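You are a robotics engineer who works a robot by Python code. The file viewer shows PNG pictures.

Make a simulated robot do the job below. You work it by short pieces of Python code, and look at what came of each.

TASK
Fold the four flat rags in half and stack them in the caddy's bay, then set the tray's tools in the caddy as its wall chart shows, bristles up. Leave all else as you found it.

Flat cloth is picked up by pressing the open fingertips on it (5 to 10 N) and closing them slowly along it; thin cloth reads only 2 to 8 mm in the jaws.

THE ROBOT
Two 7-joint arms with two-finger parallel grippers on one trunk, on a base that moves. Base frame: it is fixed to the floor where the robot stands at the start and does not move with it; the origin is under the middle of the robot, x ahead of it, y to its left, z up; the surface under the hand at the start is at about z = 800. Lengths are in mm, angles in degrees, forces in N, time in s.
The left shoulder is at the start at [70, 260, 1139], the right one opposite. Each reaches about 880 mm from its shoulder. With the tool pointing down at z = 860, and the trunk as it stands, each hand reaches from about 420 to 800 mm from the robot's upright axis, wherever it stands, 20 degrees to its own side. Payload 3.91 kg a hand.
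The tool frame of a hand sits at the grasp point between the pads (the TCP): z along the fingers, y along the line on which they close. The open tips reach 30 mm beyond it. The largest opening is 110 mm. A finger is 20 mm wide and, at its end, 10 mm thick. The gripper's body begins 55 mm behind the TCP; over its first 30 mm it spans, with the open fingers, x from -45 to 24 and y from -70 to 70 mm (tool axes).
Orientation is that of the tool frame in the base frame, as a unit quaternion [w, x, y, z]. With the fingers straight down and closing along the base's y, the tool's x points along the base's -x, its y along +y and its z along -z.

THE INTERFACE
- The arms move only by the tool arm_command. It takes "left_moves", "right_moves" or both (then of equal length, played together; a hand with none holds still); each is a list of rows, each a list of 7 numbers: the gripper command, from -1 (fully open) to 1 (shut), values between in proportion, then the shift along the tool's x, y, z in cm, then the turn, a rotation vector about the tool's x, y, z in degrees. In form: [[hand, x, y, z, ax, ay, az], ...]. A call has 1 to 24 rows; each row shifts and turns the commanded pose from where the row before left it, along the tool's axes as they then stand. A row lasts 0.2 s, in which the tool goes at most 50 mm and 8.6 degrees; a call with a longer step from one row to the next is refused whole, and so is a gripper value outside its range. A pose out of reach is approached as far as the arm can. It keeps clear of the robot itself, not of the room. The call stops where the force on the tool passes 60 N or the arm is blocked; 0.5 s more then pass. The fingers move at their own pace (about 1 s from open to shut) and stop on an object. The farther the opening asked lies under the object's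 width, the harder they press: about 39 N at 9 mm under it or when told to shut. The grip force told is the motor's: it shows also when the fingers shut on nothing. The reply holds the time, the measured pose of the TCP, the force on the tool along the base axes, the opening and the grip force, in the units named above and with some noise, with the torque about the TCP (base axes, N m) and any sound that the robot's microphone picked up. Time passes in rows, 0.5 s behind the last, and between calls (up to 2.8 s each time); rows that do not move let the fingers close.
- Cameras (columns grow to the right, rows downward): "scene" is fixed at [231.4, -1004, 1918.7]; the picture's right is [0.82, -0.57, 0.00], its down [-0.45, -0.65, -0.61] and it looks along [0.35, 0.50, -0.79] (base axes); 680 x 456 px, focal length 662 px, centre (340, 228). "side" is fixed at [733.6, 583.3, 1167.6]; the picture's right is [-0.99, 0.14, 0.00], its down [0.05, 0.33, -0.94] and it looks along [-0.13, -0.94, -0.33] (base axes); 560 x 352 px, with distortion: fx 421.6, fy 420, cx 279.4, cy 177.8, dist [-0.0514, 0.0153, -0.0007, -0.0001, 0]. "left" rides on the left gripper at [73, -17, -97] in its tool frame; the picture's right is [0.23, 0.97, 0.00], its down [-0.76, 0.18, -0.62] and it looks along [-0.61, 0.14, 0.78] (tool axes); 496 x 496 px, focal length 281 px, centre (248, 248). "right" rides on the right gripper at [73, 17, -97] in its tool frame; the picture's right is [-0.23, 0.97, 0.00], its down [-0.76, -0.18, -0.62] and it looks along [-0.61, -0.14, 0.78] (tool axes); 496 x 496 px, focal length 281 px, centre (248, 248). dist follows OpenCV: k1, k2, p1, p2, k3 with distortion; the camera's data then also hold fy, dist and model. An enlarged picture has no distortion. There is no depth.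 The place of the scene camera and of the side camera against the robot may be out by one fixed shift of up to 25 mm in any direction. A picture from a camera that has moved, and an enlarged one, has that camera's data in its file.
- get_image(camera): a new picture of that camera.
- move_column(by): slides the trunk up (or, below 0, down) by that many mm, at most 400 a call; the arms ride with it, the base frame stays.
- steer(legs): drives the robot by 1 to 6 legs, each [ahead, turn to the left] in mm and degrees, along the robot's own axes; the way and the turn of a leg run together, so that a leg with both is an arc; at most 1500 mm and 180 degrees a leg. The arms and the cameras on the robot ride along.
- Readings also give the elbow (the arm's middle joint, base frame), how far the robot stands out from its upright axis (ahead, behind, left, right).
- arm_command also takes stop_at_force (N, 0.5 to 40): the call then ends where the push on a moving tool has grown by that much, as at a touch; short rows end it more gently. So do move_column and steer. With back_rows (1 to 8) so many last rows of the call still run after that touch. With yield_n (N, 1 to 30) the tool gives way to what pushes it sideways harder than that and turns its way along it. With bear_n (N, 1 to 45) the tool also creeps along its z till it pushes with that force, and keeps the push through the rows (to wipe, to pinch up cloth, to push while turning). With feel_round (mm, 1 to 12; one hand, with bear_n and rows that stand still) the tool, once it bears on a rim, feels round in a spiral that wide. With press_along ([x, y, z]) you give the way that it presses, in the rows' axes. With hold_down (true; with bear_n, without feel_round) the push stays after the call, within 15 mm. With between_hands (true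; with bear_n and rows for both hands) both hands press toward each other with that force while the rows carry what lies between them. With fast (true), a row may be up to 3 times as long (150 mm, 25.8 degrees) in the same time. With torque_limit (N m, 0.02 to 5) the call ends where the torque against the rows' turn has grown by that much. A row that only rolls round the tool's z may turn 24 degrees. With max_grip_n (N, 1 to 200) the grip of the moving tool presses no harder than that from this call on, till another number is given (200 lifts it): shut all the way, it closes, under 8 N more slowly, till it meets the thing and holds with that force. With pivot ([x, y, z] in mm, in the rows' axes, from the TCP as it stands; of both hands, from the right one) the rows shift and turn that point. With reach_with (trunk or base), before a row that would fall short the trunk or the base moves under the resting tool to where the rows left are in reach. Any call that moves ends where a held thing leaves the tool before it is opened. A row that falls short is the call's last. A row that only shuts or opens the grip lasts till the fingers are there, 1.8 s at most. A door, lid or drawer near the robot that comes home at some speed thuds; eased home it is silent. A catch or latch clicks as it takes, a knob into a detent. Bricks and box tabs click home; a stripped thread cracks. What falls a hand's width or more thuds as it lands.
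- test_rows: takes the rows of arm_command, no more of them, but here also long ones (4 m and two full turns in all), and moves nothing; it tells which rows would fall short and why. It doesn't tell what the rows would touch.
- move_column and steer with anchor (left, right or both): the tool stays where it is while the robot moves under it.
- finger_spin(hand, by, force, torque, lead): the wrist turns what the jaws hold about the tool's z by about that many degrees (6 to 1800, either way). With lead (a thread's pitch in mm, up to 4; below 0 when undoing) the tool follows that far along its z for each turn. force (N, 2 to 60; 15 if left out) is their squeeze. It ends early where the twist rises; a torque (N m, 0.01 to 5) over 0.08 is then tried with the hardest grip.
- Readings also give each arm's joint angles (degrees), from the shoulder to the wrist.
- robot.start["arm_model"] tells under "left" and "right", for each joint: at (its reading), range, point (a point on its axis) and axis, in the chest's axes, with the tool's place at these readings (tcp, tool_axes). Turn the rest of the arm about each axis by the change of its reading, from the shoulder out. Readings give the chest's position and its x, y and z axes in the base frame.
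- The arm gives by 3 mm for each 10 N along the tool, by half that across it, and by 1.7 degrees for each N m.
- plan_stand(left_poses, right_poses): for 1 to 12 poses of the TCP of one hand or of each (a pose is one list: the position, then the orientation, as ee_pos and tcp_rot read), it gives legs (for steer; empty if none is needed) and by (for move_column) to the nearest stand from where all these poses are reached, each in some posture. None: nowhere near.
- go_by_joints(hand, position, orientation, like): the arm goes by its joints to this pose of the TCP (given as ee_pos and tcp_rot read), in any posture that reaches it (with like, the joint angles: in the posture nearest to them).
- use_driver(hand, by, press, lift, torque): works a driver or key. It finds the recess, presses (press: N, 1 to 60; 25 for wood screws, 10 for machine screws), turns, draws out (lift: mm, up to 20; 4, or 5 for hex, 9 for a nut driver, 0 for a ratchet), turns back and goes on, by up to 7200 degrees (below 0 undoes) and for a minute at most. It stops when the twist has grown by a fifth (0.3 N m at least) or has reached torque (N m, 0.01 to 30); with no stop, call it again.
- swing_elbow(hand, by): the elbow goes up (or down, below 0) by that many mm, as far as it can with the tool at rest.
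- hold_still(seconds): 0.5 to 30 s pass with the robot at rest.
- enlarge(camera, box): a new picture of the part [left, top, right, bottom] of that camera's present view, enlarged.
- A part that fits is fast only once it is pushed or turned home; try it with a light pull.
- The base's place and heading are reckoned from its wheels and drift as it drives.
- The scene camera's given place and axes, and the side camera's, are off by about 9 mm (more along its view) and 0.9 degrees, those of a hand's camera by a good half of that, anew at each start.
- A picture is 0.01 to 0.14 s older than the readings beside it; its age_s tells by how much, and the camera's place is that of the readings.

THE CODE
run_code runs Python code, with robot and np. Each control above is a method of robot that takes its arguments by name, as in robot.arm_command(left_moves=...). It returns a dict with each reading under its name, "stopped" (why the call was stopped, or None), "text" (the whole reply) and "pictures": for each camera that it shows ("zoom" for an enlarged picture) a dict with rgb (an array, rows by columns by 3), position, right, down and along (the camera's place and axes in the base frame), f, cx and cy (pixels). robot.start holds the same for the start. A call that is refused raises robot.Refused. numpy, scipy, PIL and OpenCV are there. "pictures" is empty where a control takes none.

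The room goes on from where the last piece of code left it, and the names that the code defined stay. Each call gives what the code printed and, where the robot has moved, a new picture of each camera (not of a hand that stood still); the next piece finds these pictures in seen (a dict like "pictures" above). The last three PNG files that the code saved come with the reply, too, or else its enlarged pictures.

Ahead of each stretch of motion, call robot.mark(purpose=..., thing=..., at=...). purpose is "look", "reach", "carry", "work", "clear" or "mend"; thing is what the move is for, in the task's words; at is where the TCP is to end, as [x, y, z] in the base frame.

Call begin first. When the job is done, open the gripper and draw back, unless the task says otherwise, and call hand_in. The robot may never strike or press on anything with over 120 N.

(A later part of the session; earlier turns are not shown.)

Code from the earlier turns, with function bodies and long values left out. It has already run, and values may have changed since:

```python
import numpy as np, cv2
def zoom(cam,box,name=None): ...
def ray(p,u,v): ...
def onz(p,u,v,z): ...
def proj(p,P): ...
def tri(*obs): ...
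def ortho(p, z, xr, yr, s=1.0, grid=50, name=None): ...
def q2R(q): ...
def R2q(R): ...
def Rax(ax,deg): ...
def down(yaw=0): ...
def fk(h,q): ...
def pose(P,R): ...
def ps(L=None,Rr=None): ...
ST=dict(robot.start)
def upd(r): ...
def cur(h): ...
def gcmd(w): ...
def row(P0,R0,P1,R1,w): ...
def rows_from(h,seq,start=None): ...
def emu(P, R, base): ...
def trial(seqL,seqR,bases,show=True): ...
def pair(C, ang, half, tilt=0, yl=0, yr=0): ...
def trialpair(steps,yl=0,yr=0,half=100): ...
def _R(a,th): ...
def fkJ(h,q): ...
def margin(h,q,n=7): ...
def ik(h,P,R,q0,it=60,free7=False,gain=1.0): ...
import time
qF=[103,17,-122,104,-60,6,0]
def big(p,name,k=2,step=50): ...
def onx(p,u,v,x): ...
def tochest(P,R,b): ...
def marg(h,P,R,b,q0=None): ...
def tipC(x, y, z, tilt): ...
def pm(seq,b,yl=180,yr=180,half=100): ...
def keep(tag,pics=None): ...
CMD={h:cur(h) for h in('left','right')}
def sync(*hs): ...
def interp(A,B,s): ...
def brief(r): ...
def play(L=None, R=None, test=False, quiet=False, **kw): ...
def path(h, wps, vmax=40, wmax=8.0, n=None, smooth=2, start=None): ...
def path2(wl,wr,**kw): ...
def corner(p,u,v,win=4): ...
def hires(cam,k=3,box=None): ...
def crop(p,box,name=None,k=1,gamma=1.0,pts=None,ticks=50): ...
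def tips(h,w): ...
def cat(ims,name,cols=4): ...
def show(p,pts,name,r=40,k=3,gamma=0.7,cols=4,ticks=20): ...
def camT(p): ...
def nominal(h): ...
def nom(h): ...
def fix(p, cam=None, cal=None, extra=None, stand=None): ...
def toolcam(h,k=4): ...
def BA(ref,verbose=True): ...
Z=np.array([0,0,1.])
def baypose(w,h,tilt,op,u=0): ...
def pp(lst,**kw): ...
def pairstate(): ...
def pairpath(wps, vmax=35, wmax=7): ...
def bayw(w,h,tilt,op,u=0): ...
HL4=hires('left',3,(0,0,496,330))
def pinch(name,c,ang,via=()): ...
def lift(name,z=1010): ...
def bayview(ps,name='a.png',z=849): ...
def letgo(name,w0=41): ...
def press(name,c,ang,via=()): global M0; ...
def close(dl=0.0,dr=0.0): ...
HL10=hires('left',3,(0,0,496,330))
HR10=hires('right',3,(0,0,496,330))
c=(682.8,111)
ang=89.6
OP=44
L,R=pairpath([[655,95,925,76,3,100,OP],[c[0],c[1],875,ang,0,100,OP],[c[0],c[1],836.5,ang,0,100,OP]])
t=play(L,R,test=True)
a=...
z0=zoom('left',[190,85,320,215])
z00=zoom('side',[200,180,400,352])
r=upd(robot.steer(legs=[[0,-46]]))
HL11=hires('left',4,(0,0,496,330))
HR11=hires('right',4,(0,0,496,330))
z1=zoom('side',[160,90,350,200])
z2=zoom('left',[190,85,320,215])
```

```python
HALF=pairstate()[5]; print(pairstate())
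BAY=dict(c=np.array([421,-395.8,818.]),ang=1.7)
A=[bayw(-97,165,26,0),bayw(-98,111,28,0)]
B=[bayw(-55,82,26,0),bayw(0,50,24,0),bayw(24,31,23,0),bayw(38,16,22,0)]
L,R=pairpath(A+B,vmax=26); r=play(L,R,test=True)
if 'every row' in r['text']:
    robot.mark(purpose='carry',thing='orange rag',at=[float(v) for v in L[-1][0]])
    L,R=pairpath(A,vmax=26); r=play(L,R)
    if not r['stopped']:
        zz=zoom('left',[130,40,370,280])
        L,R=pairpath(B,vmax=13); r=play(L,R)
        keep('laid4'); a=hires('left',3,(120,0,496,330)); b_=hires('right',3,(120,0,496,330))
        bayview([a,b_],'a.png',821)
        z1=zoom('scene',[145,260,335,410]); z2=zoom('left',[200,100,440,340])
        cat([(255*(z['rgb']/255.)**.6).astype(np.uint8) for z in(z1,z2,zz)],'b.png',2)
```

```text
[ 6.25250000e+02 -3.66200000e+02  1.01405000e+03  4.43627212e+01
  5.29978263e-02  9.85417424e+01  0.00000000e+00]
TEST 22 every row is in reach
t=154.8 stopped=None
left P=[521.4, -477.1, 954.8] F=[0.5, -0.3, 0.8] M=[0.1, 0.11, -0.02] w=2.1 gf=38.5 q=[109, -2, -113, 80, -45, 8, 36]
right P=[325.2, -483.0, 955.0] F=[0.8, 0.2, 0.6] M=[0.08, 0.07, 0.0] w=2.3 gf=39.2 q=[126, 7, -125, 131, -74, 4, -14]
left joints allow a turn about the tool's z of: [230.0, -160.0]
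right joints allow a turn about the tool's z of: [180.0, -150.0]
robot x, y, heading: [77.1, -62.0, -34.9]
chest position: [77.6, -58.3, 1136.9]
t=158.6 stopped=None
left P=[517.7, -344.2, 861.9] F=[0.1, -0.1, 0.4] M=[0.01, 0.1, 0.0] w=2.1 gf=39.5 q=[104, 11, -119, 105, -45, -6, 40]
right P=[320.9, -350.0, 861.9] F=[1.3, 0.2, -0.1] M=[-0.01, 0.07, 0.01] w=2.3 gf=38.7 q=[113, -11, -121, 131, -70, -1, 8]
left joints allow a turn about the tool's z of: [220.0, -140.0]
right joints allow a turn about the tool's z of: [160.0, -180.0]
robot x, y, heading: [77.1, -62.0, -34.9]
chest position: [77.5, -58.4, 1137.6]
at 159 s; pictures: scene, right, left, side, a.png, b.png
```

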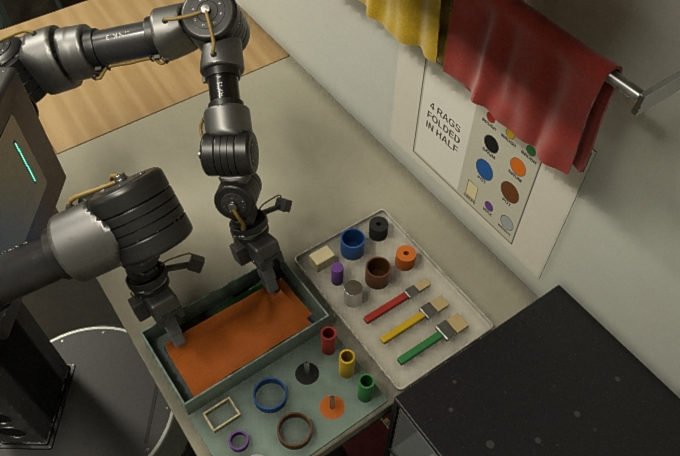

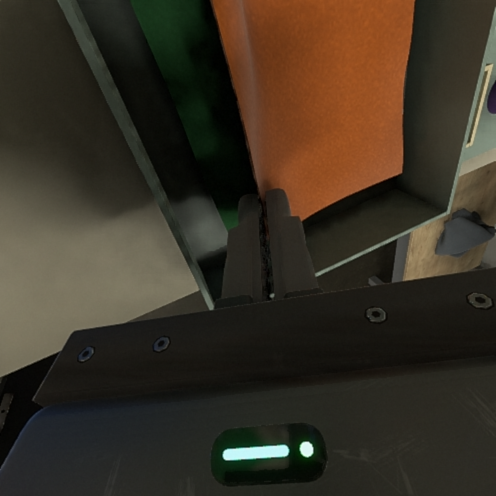

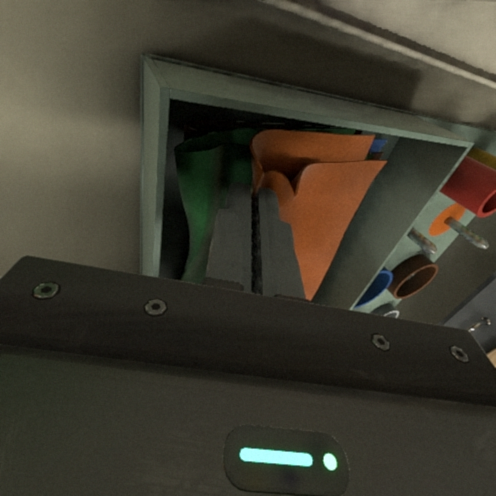

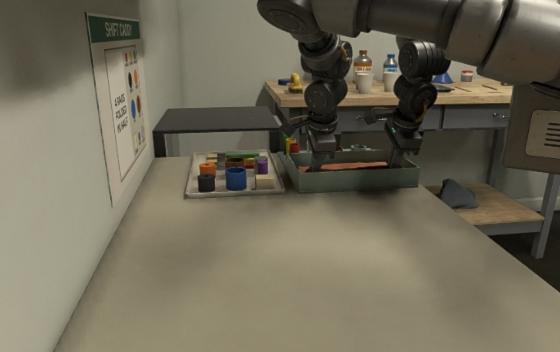

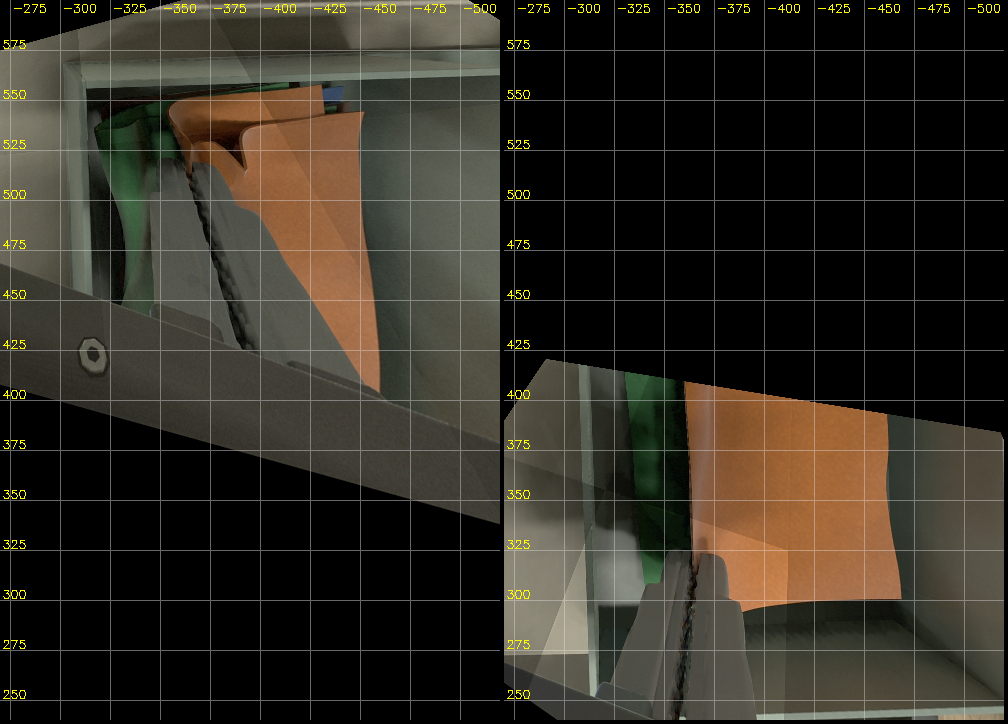

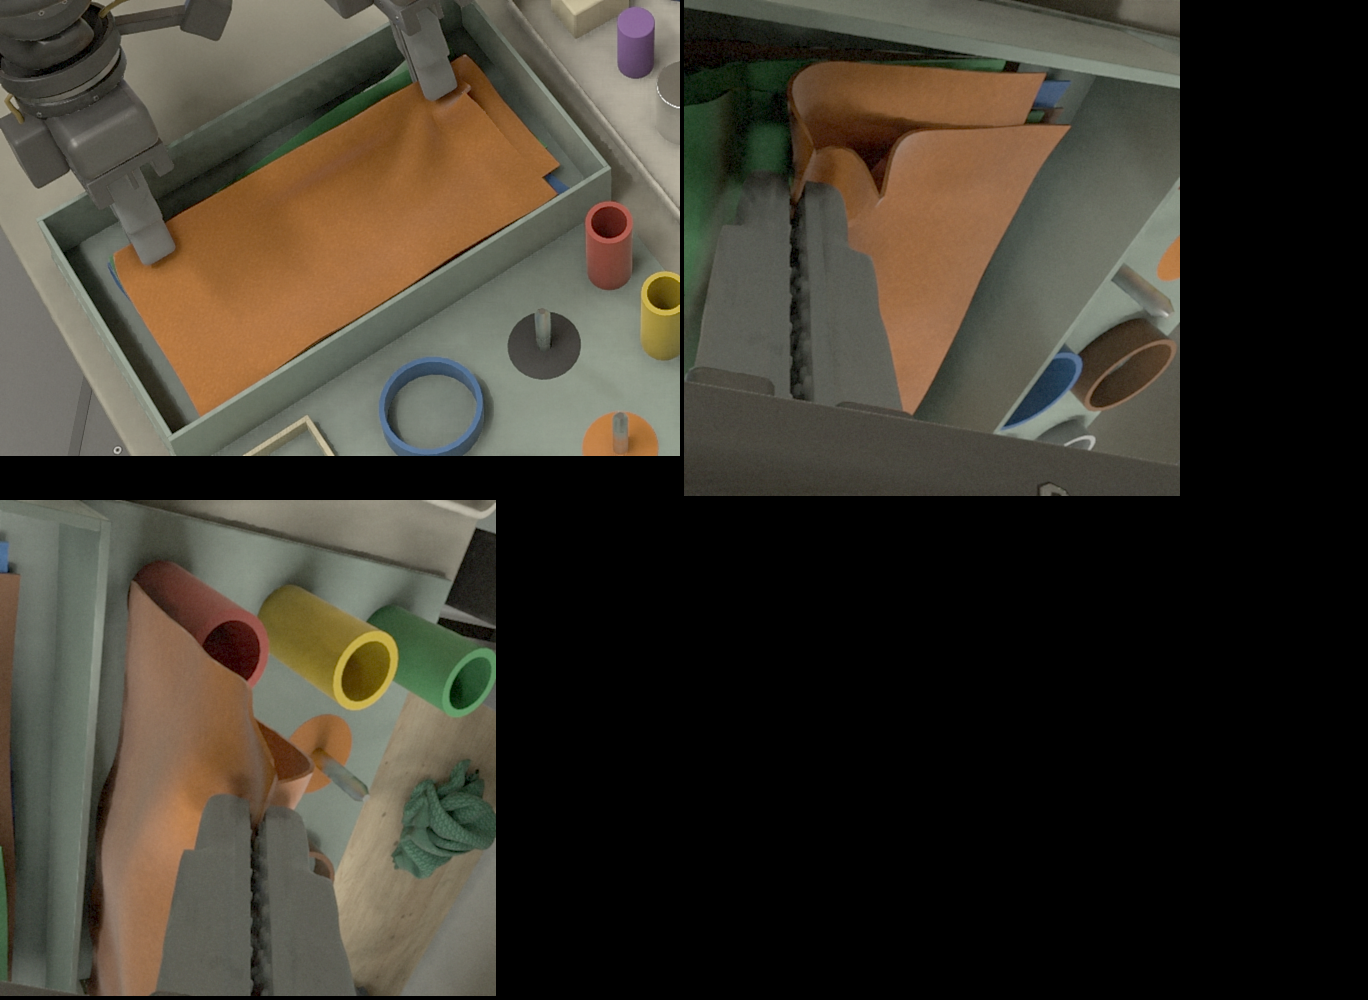

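```python
r=letgo('orange rag',42)
keep('done4'); HL12=hires('left',4,(120,0,496,330)); HR12=hires('right',4,(120,0,496,330))
bayview([HL12,HR12],'a.png',823)
z1=zoom('scene',[145,260,335,410]); z2=zoom('side',[295,140,415,195])
cat([(255*(z['rgb']/255.)**.6).astype(np.uint8) for z in(z1,z2)],'b.png',2)
crop(HL12,(750,200,1550,700),'c.png',1.3,0.55,ticks=0);
```

```text
t=165.5 stopped=None
left P=[516.9, -324.9, 967.1] F=[0.3, -0.1, -0.1] M=[0.01, 0.05, -0.02] w=56.1 gf=0.1 q=[118, 9, -114, 104, -55, 14, 44]
right P=[320.9, -330.5, 967.2] F=[-0.3, 0.0, 0.2] M=[0.01, -0.04, 0.01] w=55.6 gf=0.0 q=[126, 1, -107, 134, -66, 16, 2]
left joints allow a turn about the tool's z of: [220.0, -130.0]
right joints allow a turn about the tool's z of: [170.0, -170.0]
robot x, y, heading: [77.1, -62.0, -34.9]
chest position: [77.7, -57.9, 1138.0]
at 166 s; pictures: scene, right, left, side, a.png, b.png, c.png
```

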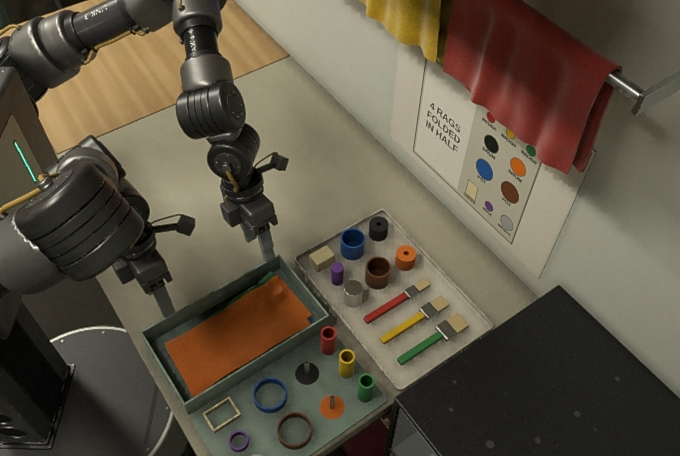

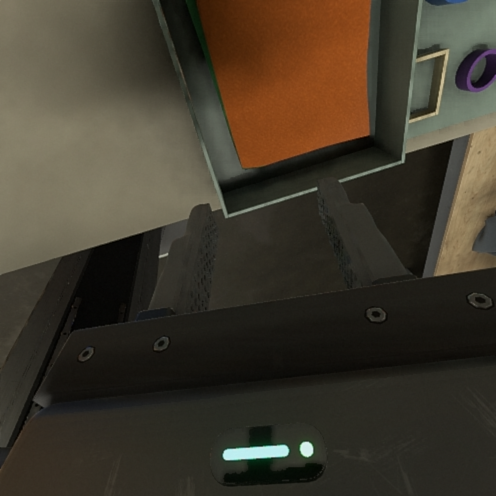

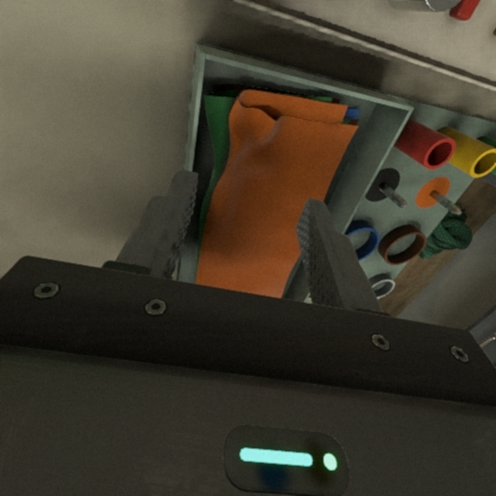

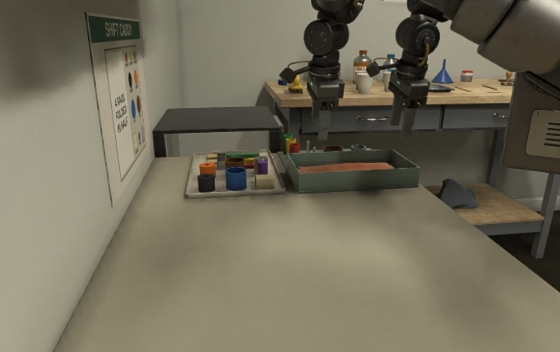

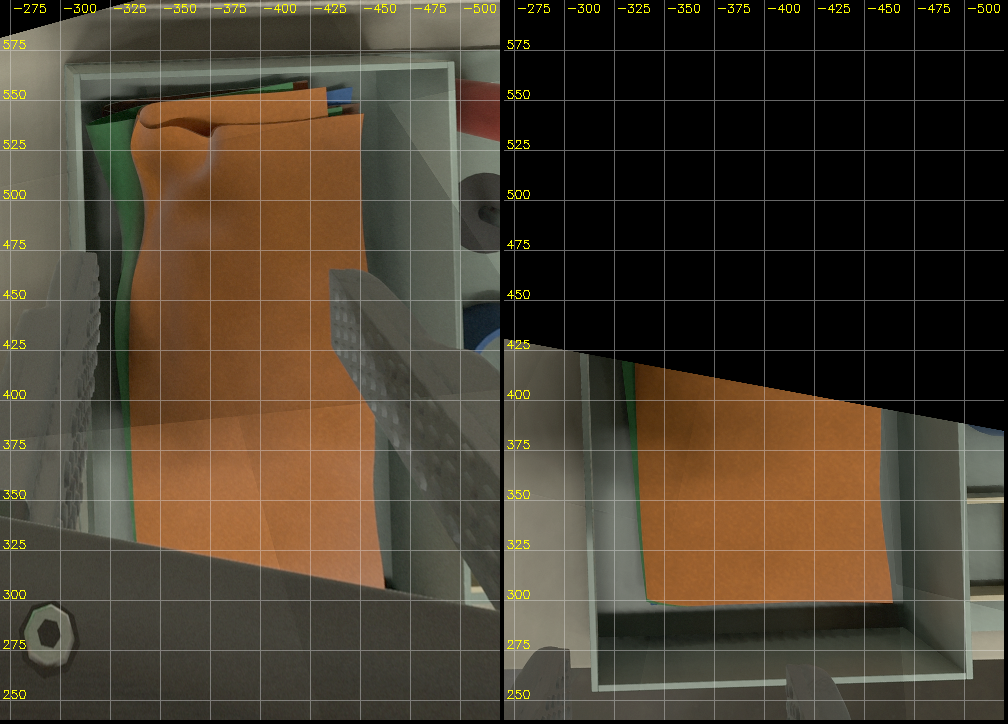

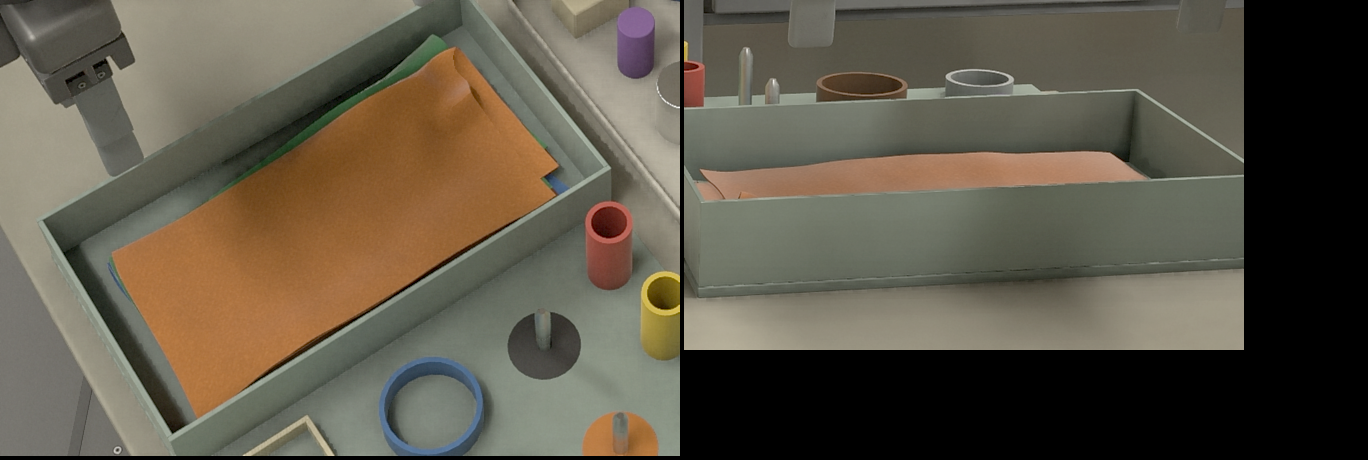

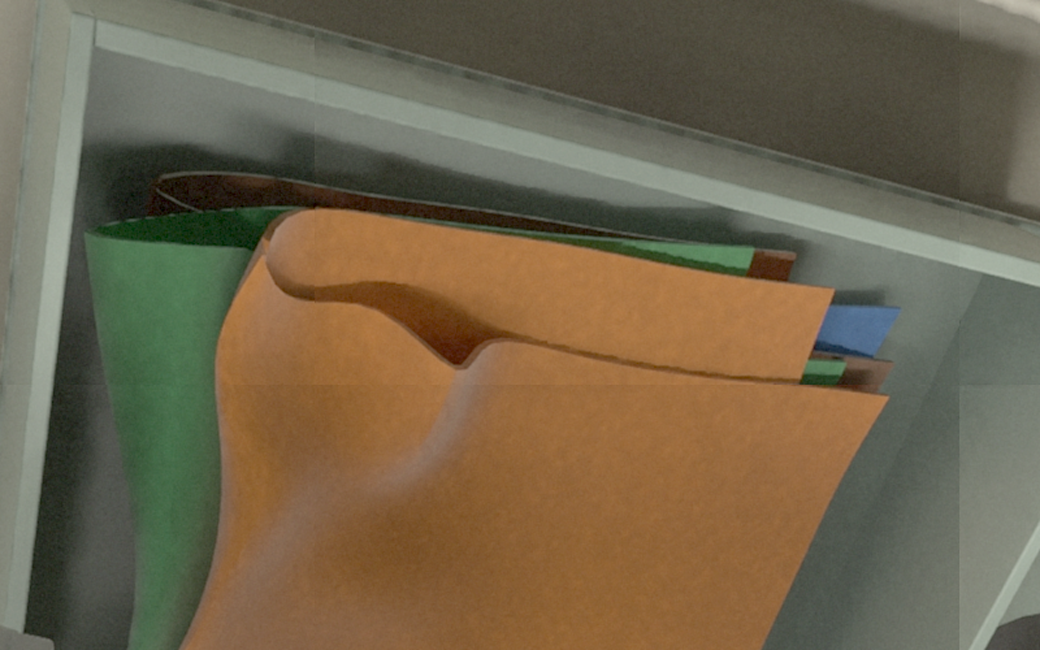

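```python
HS=hires('scene',4,(120,190,510,456)); HD=hires('side',4,(170,120,430,210))
bc={'bayFL':[567.5,-306.5,849],'bayFR':[572.5,-477,849],'bayNL':[270,-314.5,849],'bayNR':[274.5,-485,849]}
P=np.array(list(bc.values()),float)
print(np.round(proj(HS,P)),np.round(proj(HD,P)),np.round(proj(fix(HL12),P)),np.round(proj(fix(HR12),P)),np.round(proj(fix(HR11),P)))
crop(HS,(540,980,1400,1700),'a.png',1.2,0.7,ticks=50)
crop(HD,(720,520,1700,800),'b.png',1.3,0.7,ticks=50);
```

```text
[[1112. 1013.]
 [1314. 1253.]
 [ 564. 1329.]
 [ 743. 1617.]] [[1190.  710.]
 [1136.  626.]
 [1678.  682.]
 [1561.  605.]] [[ 822.  200.]
 [1673.  428.]
 [ 684. 1321.]
 [1173. 1306.]] [[ -345. -2970.]
 [ 2135. -3537.]
 [  904.   871.]
 [ 1619.   653.]] [[ 482.   95.]
 [1221.  559.]
 [ 255. 1098.]
 [ 740. 1260.]]
at 166 s; pictures: a.png, b.png
```

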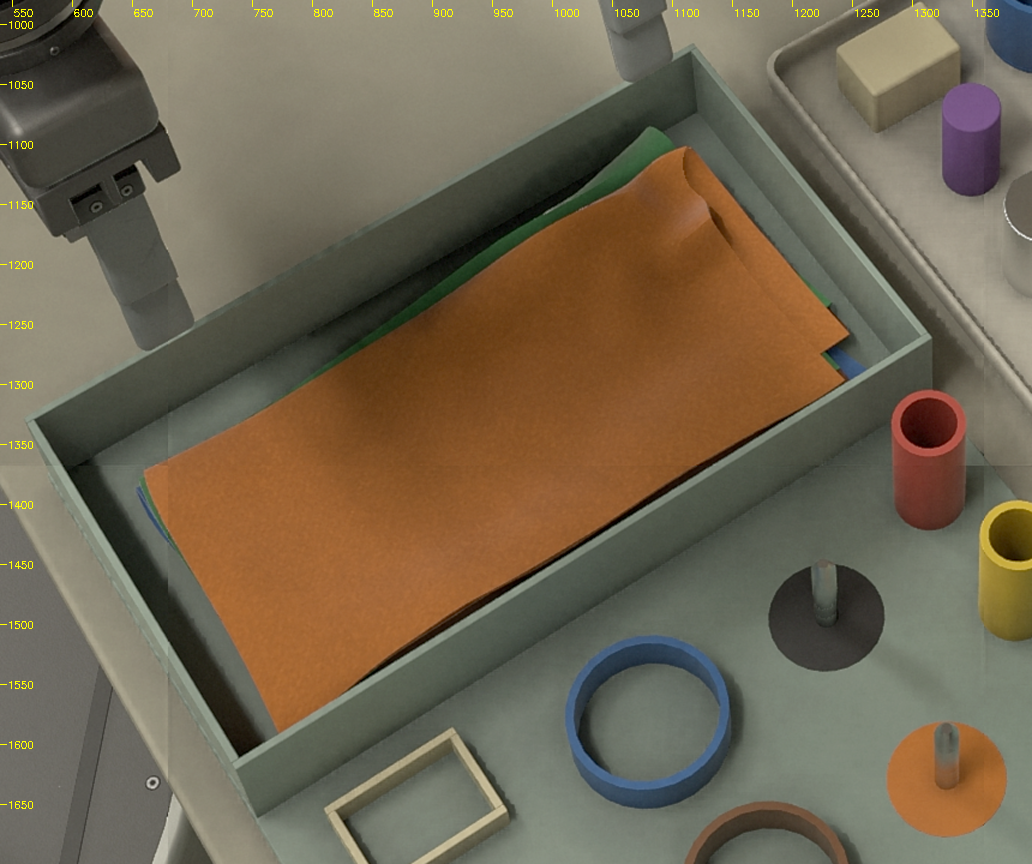

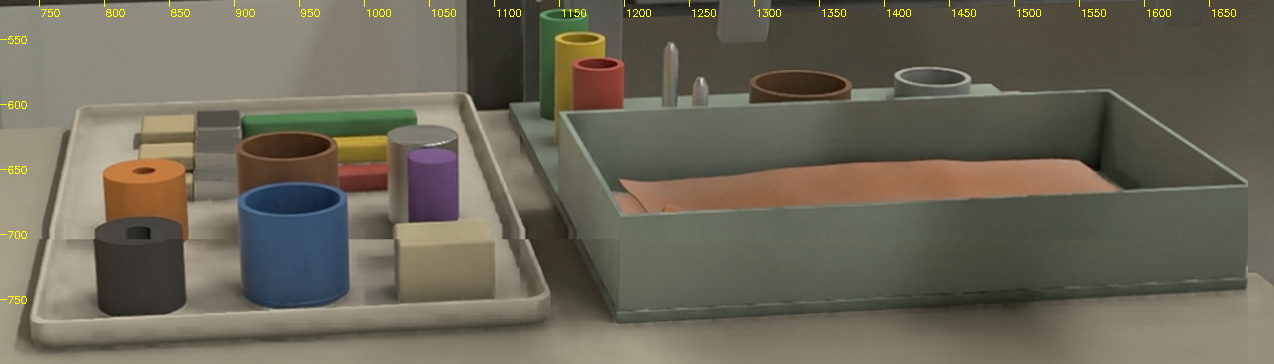

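```python
picks=[(645,-345,845),(640,-400,860),(640,-450,860),(715,-355,860),(715,-440,860),(785,-345,848),(786,-436,848),(750,-610,837)]
places=[(322,-515,845),(322,-573,860),(323,-630,860),(410,-533,860),(410,-613,860),(484,-532,848),(485,-608,848)]
def worst(b):
    m=[]
    for P in picks+places:
        m.append(min(marg('right',np.array(P)+Z*dz,down(180),b)[0] for dz in(0,80)))
    return np.round(m).astype(int)
for bx,by in((77,-60),(120,-90),(130,-140)):
    for th in(-15,-5,5,15):
        for dz in(-40,40,110):
            m=worst((bx,by,th,dz))
            if m.min()>-5: print(bx,by,th,dz,m.min(),m)
```

```text
at 166 s; pictures: none, as the robot has not moved
```

```python
for b in((77,-60,5,0),(77,-60,5,80),(77,-60,20,0),(130,-140,0,80),(130,-140,15,80),(130,-140,-15,80)):
    print(b,worst(b))
for P in(picks[5],places[0],places[2]): print(marg('right',np.array(P),down(180),(77,-60,5,40)))
```

```text
(77, -60, 5, 0) [  17   14   12   16   13   12    6 -165 -219  -14    6 -191 -293   -5
  -81]
(77, -60, 5, 80) [  20   18   16   19   17   17    6 -126  -46    3    9  -37  -42    7
    3]
(77, -60, 20, 0) [  9   3  -6   9   5  11   8   4 -90   4   6   4  17   0  10]
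(130, -140, 0, 80) [  23   21   20   22   20   20   19   17 -243 -158  -41  -64  -18    9
    9]
(130, -140, 15, 80) [  19   16   13   18   15   19   17   13 -279 -158  -26 -141    1  -37
    2]
(130, -140, -15, 80) [  23   23   23   18   20 -211 -195 -164 -115  -54    4    7   15   20
   18]
(18.124747875587303, array([  91.99735154,   16.40659754, -128.87525212,   38.34824428,
        -65.452015  ,   30.45453088,  -56.9467849 ]), array([ 545.33985135, -363.79576271, 1172.20956916]))
(np.float64(-1.0389429628993536), array([ 100.95828512,   98.35545996, -120.2190074 ,  144.        ,
        -79.65987711,  -16.53991904,  -40.33273211]), array([ 177.3700657 , -691.72053112, 1158.07847025]))
(11.952654166702473, array([ 74.92664033, 109.20374581, -94.01858159, 124.18322748,
       -72.04734583,  -6.01296768, -71.14016276]), array([ 109.10579899, -686.90243485, 1201.48141173]))
at 166 s; pictures: none, as the robot has not moved
```

```python
SEEDS=[qF,[110,45,-125,125,-70,0,0],[115,70,-130,130,-70,0,0]]
def marg2(P,R,b,h='right',seeds=SEEDS):
    p,r=tochest(P,R,b); best=(-999,None,None)
    for s in seeds:
        q,e,pts=ik(h,p,r,s,it=45,free7=True,gain=0.5); q[6]=(q[6]+180)%360-180
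        m=margin(h,q) if e<1 else -e
        if m>best[0]: best=(m,q,pts[3])
        if m>8: break
    return best
def worst(b):
    return np.round([min(marg2(np.array(P)+Z*dz,down(180),b)[0] for dz in(0,70)) for P in picks+places]).astype(int)
t0=time.time()
for bx,by in((77,-60),(125,-90)):
    for th in(-28,-20,-12,-4,4):
        for dz in(40,120):
            print((bx,by,th,dz),' '.join('%4d'%v for v in worst((bx,by,th,dz))))
print(time.time()-t0)
```

```text
(77, -60, -28, 40)    2    8    4 -273 -331 -353 -397 -484   18   17   16   21   19   21   19
(77, -60, -28, 120)  -68  -29  -99 -330 -325 -367 -444 -445   21   20   20   22   21   23   22
(77, -60, -20, 40)   19   20   18 -166 -222 -360 -355 -463   10   13   11   18   15   20   18
(77, -60, -20, 120)   16   21   21 -293 -309 -330 -655 -443   16   17   17   21   20   22   21
(77, -60, -12, 40)   21   20   19   13    7 -304 -336 -359    4    5    2   14   11   17   15
(77, -60, -12, 120)   22   22   21    3  -55 -331 -317 -335   10   13   12   18   17   20   20
(77, -60, -4, 40)   21   19   18   18   16 -143 -207 -288  -26 -107 -100    7    2   13   10
(77, -60, -4, 120)   23   22   21   21   20 -266 -282 -286    5    7    5   14   12   18   17
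(77, -60, 4, 40)   19   17   15   18   16   14    7 -136  -75    2    7  -66 -101    5    0
(77, -60, 4, 120)   22   20   20   21   20    6  -49 -212    2    6    8    8    5   15   13
(125, -90, -28, 40)   11   17   21  -53 -127 -297 -342 -380    6   12   14   21   18   22   20
(125, -90, -28, 120)    8   15   19 -196 -254 -314 -411 -502   12   17   18   22   21   23   22
(125, -90, -20, 40)   23   22   21   13   15 -312 -304 -306  -20    5    8   16   14   20   18
(125, -90, -20, 120)   22   23   23    8    8 -331 -334 -323    5   11   15   20   19   22   21
(125, -90, -12, 40)   23   22   21   21   19  -60 -103 -173  -93  -11  -31    9    8   17   14
(125, -90, -12, 120)   24   23   22   22   21 -198 -227 -264   -8    6    9   14   15   20   19
(125, -90, -4, 40)   22   20   19   20   19   17   16   10 -151 -116  -14    2  -25   12    8
(125, -90, -4, 120)   23   22   21   22   21   16   11  -17  -59    1    4    8   10   17   16
(125, -90, 4, 40)   20   18   16   19   17   18   17   14 -183  -74    5 -106  -19    3  -57
(125, -90, 4, 120)   22   20   19   22   20   21   20   20  -92   -5   11    4    4   13   11
9.13500189781189
at 166 s; pictures: none, as the robot has not moved
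```

```python
def Rgrasp(beta,yaw=1.7): return Rax([0,0,1],yaw)@Rax([0,1,0],beta)@down(180)   # beta>0: body leans toward the bristles
def Rins(beta,psi): return Rax([0,0,1],psi)@Rax([0,1,0],beta-90)@down(180)
print(np.round(Rgrasp(15),2),np.round(Rins(15,0),2))
SE2=[qF,[110,45,-125,125,-70,0,0],[60,60,-90,120,-40,-60,0],[30,80,-60,120,0,-80,0],[90,30,-90,110,-30,-80,0],[10,40,-30,120,0,-60,0]]
def insm(b,beta,psi):
    out=[]
    for y in(-513,-623):
        R=Rins(beta,psi); P=np.array([548,y,935.])-R[:,2]*24
        m=marg2(P,R,b,seeds=SE2); out.append(m)
    return out
def pickm(b,beta):
    R=Rgrasp(beta); return [marg2(np.array([745,y,810.])-R[:,2]*24,R,b)[0] for y in(-505,-611)]
for b in((125,-90,4,60),(150,-100,5,60),(150,-100,12,60),(150,-200,-10,60),(140,-250,-20,60)):
    for beta in(10,25):
        print(b,beta,'pick',np.round(pickm(b,beta)),'ins',[(psi,[int(m[0]) for m in insm(b,beta,psi)]) for psi in(-45,-25,0,25,45)])
```

```text
[[ 0.97  0.03 -0.26]
 [ 0.03 -1.   -0.01]
 [-0.26  0.   -0.97]] [[ 0.26 -0.    0.97]
 [-0.   -1.    0.  ]
 [ 0.97 -0.   -0.26]]
(125, -90, 4, 60) 10 pick [ 15. -73.] ins [(-45, [-95, 1]), (-25, [-58, 9]), (0, [4, 9]), (25, [18, 11]), (45, [31, 26])]
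(125, -90, 4, 60) 25 pick [-343. -353.] ins [(-45, [-32, 3]), (-25, [-67, 5]), (0, [-2, 15]), (25, [12, 23]), (45, [24, 27])]
(150, -100, 5, 60) 10 pick [17. 14.] ins [(-45, [-131, -22]), (-25, [-112, 6]), (0, [1, 4]), (25, [15, 13]), (45, [27, 9])]
(150, -100, 5, 60) 25 pick [-191. -388.] ins [(-45, [-70, -9]), (-25, [-115, -4]), (0, [-47, 11]), (25, [8, 24]), (45, [20, 27])]
(150, -100, 12, 60) 10 pick [16. 14.] ins [(-45, [-191, -30]), (-25, [-162, -99]), (0, [-37, 4]), (25, [5, 7]), (45, [13, 15])]
(150, -100, 12, 60) 25 pick [   2. -287.] ins [(-45, [-74, -32]), (-25, [-146, -22]), (0, [-54, 12]), (25, [8, 15]), (45, [19, 20])]
(150, -200, -10, 60) 10 pick [  8. -53.] ins [(-45, [-302, -106]), (-25, [1, 2]), (0, [-3, 7]), (25, [7, 19]), (45, [18, 32])]
(150, -200, -10, 60) 25 pick [-353. -351.] ins [(-45, [-155, -10]), (-25, [-32, -14]), (0, [-65, 2]), (25, [2, 14]), (45, [12, 26])]
(140, -250, -20, 60) 10 pick [-288. -324.] ins [(-45, [-259, -131]), (-25, [12, 9]), (0, [1, 9]), (25, [11, 20]), (45, [21, 32])]
(140, -250, -20, 60) 25 pick [-334. -383.] ins [(-45, [-197, -59]), (-25, [-3, 5]), (0, [2, 6]), (25, [7, 15]), (45, [16, 27])]
at 166 s; pictures: none, as the robot has not moved
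```

```python
def w1(b): return np.round([min(marg2(np.array(P)+Z*dz,down(180),b)[0] for dz in(0,60)) for P in picks[:5]+places[:5]]).astype(int)
def w2(b,beta=8):
    m=[min(marg2(np.array(P)+Z*dz,down(180),b)[0] for dz in(0,60)) for P in picks[5:7]+places[5:]]
    R=Rgrasp(beta); m+=[marg2(np.array([738,y,z])-R[:,2]*24,R,b)[0] for y in(-505,-611) for z in(810,900)]
    m+=[x[0] for x in insm(b,beta,35)]
    return np.round(m).astype(int)
for d in(55,75):
    bx,by=77.5+d*0.82,-59-d*0.572
    for dz in(70,110,150):
        for th in(-26,-22,-18): m=w1((bx,by,th,dz)); print(d,dz,th,m.min(),m)
    for dz in(70,110):
        for th in(0,5,10): m=w2((bx,by,th,dz)); print('   ',d,dz,th,m.min(),m)
```

```text
55 70 -26 -113 [  13   20   21  -50 -113    7   13   15   21   19]
55 70 -22 3 [20 22 22  6  6  3 10 13 20 17]
55 70 -18 -2 [23 23 22 15 18 -2  6 10 16 16]
55 110 -26 -182 [  12   19   22 -128 -182   10   16   18   22   20]
55 110 -22 -18 [ 19  23  22   3 -18   7  13  16  21  19]
55 110 -18 4 [23 23 23 13 16  4 10 14 19 18]
55 150 -26 -274 [  10   17   21 -234 -274   15   20   20   23   22]
55 150 -22 -122 [  17   23   23  -88 -122   12   17   19   22   21]
55 150 -18 7 [23 23 23 10  7  9 14 18 21 21]
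    55 70 0 -79 [ 19  18  12   8  16  13 -79 -50  28  23]
    55 70 5 1 [20 18  7  1 18 13  8  8 28  9]
    55 70 10 -2 [19 18 -2 -2 18 12 16  9  9 14]
    55 110 0 -126 [  21   20   16   14   15   15 -126  -48   34   23]
    55 110 5 3 [21 20 13 10 20 15  3  9 25  9]
    55 110 10 7 [21 20  9  7 20 14 16 12 12 10]
75 70 -26 1 [15 21 22  1  5  3  9 15 20 19]
75 70 -22 -10 [ 21  23  22  10  17 -10   5  12  16  17]
75 70 -18 -47 [ 24  23  22  18  20 -47   2   9  12  15]
75 110 -26 -34 [ 14  20  23 -19 -34   6  12  17  21  20]
75 110 -22 3 [20 23 23  8 14  3  9 15 19 19]
75 110 -18 0 [24 23 23 17 21  0  6 13 15 18]
75 150 -26 -140 [  12   19   23  -92 -140   11   16   20   22   22]
75 150 -22 4 [19 23 23  4  5  8 13 19 22 21]
75 150 -18 5 [24 24 24 14 21  5 10 18 19 20]
    75 70 0 7 [20 19 12  7 18 14  9  9 25 19]
    75 70 5 -2 [20 19  7 -2 18 13 17 10 24 11]
    75 70 10 -5 [20 18 -5  0 18 12 17  9  8 12]
    75 110 0 4 [21 21 15 13 20 16  4 10 31 23]
    75 110 5 9 [22 21 12  9 20 16 17 13 24  9]
    75 110 10 7 [21 20  9  7 21 15 20 12 11 10]
at 166 s; pictures: none, as the robot has not moved
```

```python
robot.mark(purpose='reach',thing='crepe',at=[459,-292,1087])
r=upd(robot.move_column(by=120)); brief(r)
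r=upd(robot.steer(legs=[[68,0],[0,15.5]])); brief(r); sync()
keep('standT1'); HL13=hires('left',4,(0,0,496,330)); HR13=hires('right',4,(0,0,496,330))
print(ST['stands out'])
```

```text
t=167.6 stopped=None
left P=[517.1, -325.1, 1086.3] F=[0.6, -0.1, 0.3] M=[0.01, 0.08, -0.03] w=56.1 gf=0.0 q=[119, 9, -115, 104, -54, 15, 44]
right P=[321.0, -331.2, 1086.4] F=[0.0, 0.0, 0.0] M=[0.01, 0.0, 0.0] w=55.6 gf=0.1 q=[126, 1, -108, 134, -66, 16, 2]
robot x, y, heading: [77.1, -62.0, -34.9]
chest position: [77.9, -58.3, 1256.8]
t=170.2 stopped=None
left P=[628.1, -241.4, 1086.9] F=[0.6, -0.1, 0.1] M=[0.0, 0.08, -0.01] w=56.1 gf=0.0 q=[119, 9, -115, 104, -54, 15, 44]
right P=[438.9, -298.0, 1086.9] F=[0.3, -0.1, 0.5] M=[0.04, 0.04, 0.0] w=55.6 gf=0.2 q=[126, 1, -108, 134, -66, 16, 2]
robot x, y, heading: [129.8, -98.4, -19.7]
chest position: [133.8, -98.3, 1256.8]
[570.0, 280.0, 360.0, 320.0]
at 170 s; pictures: scene, right, left, side, 661_zoom.png, 662_zoom.png, 663_zoom.png
```

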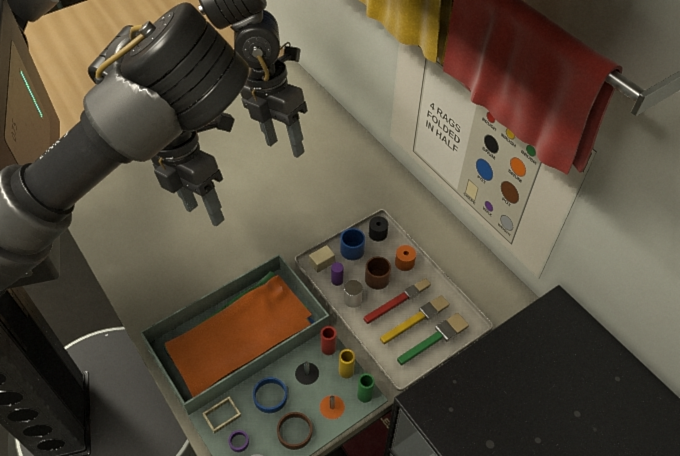

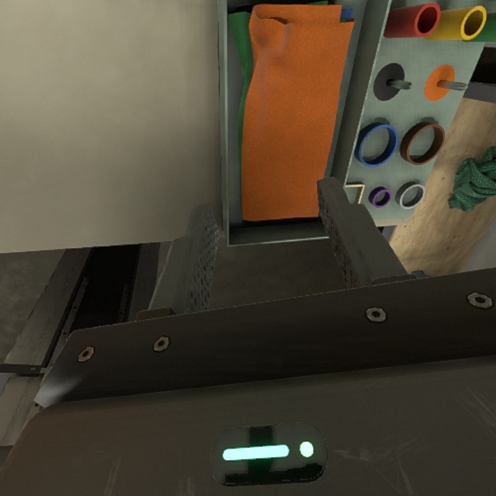

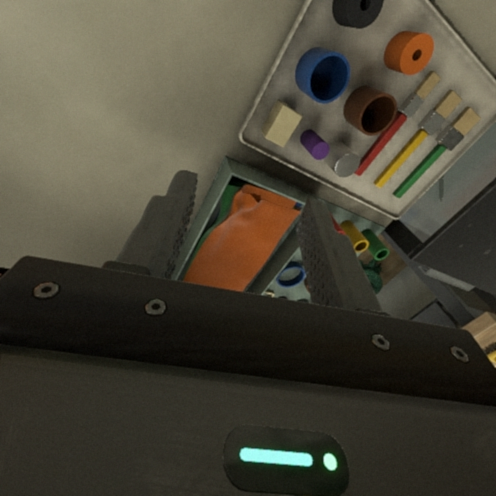

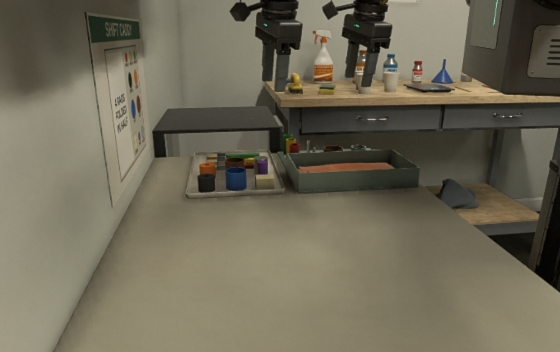

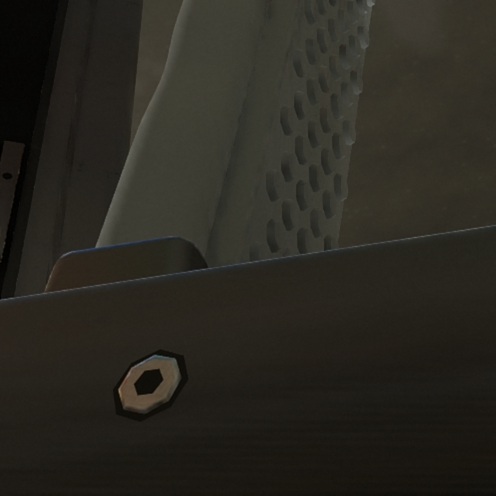

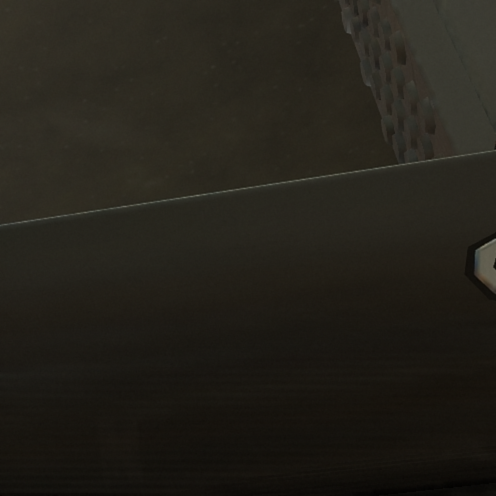

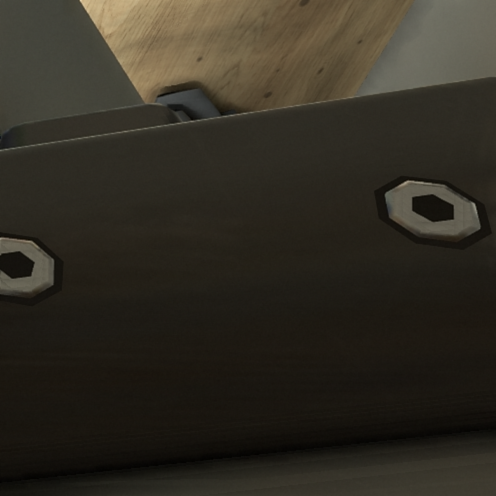

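```python
crop(HL13,(860,0,1984,1100),'a.png',1,0.6,ticks=50)
crop(HR13,(860,0,1984,1020),'b.png',1,0.6,ticks=50)
crop(HS,(1150,820,2000,1750),'c.png',1.2,0.7,ticks=50);
```

```text
at 170 s; pictures: a.png, b.png, c.png
```

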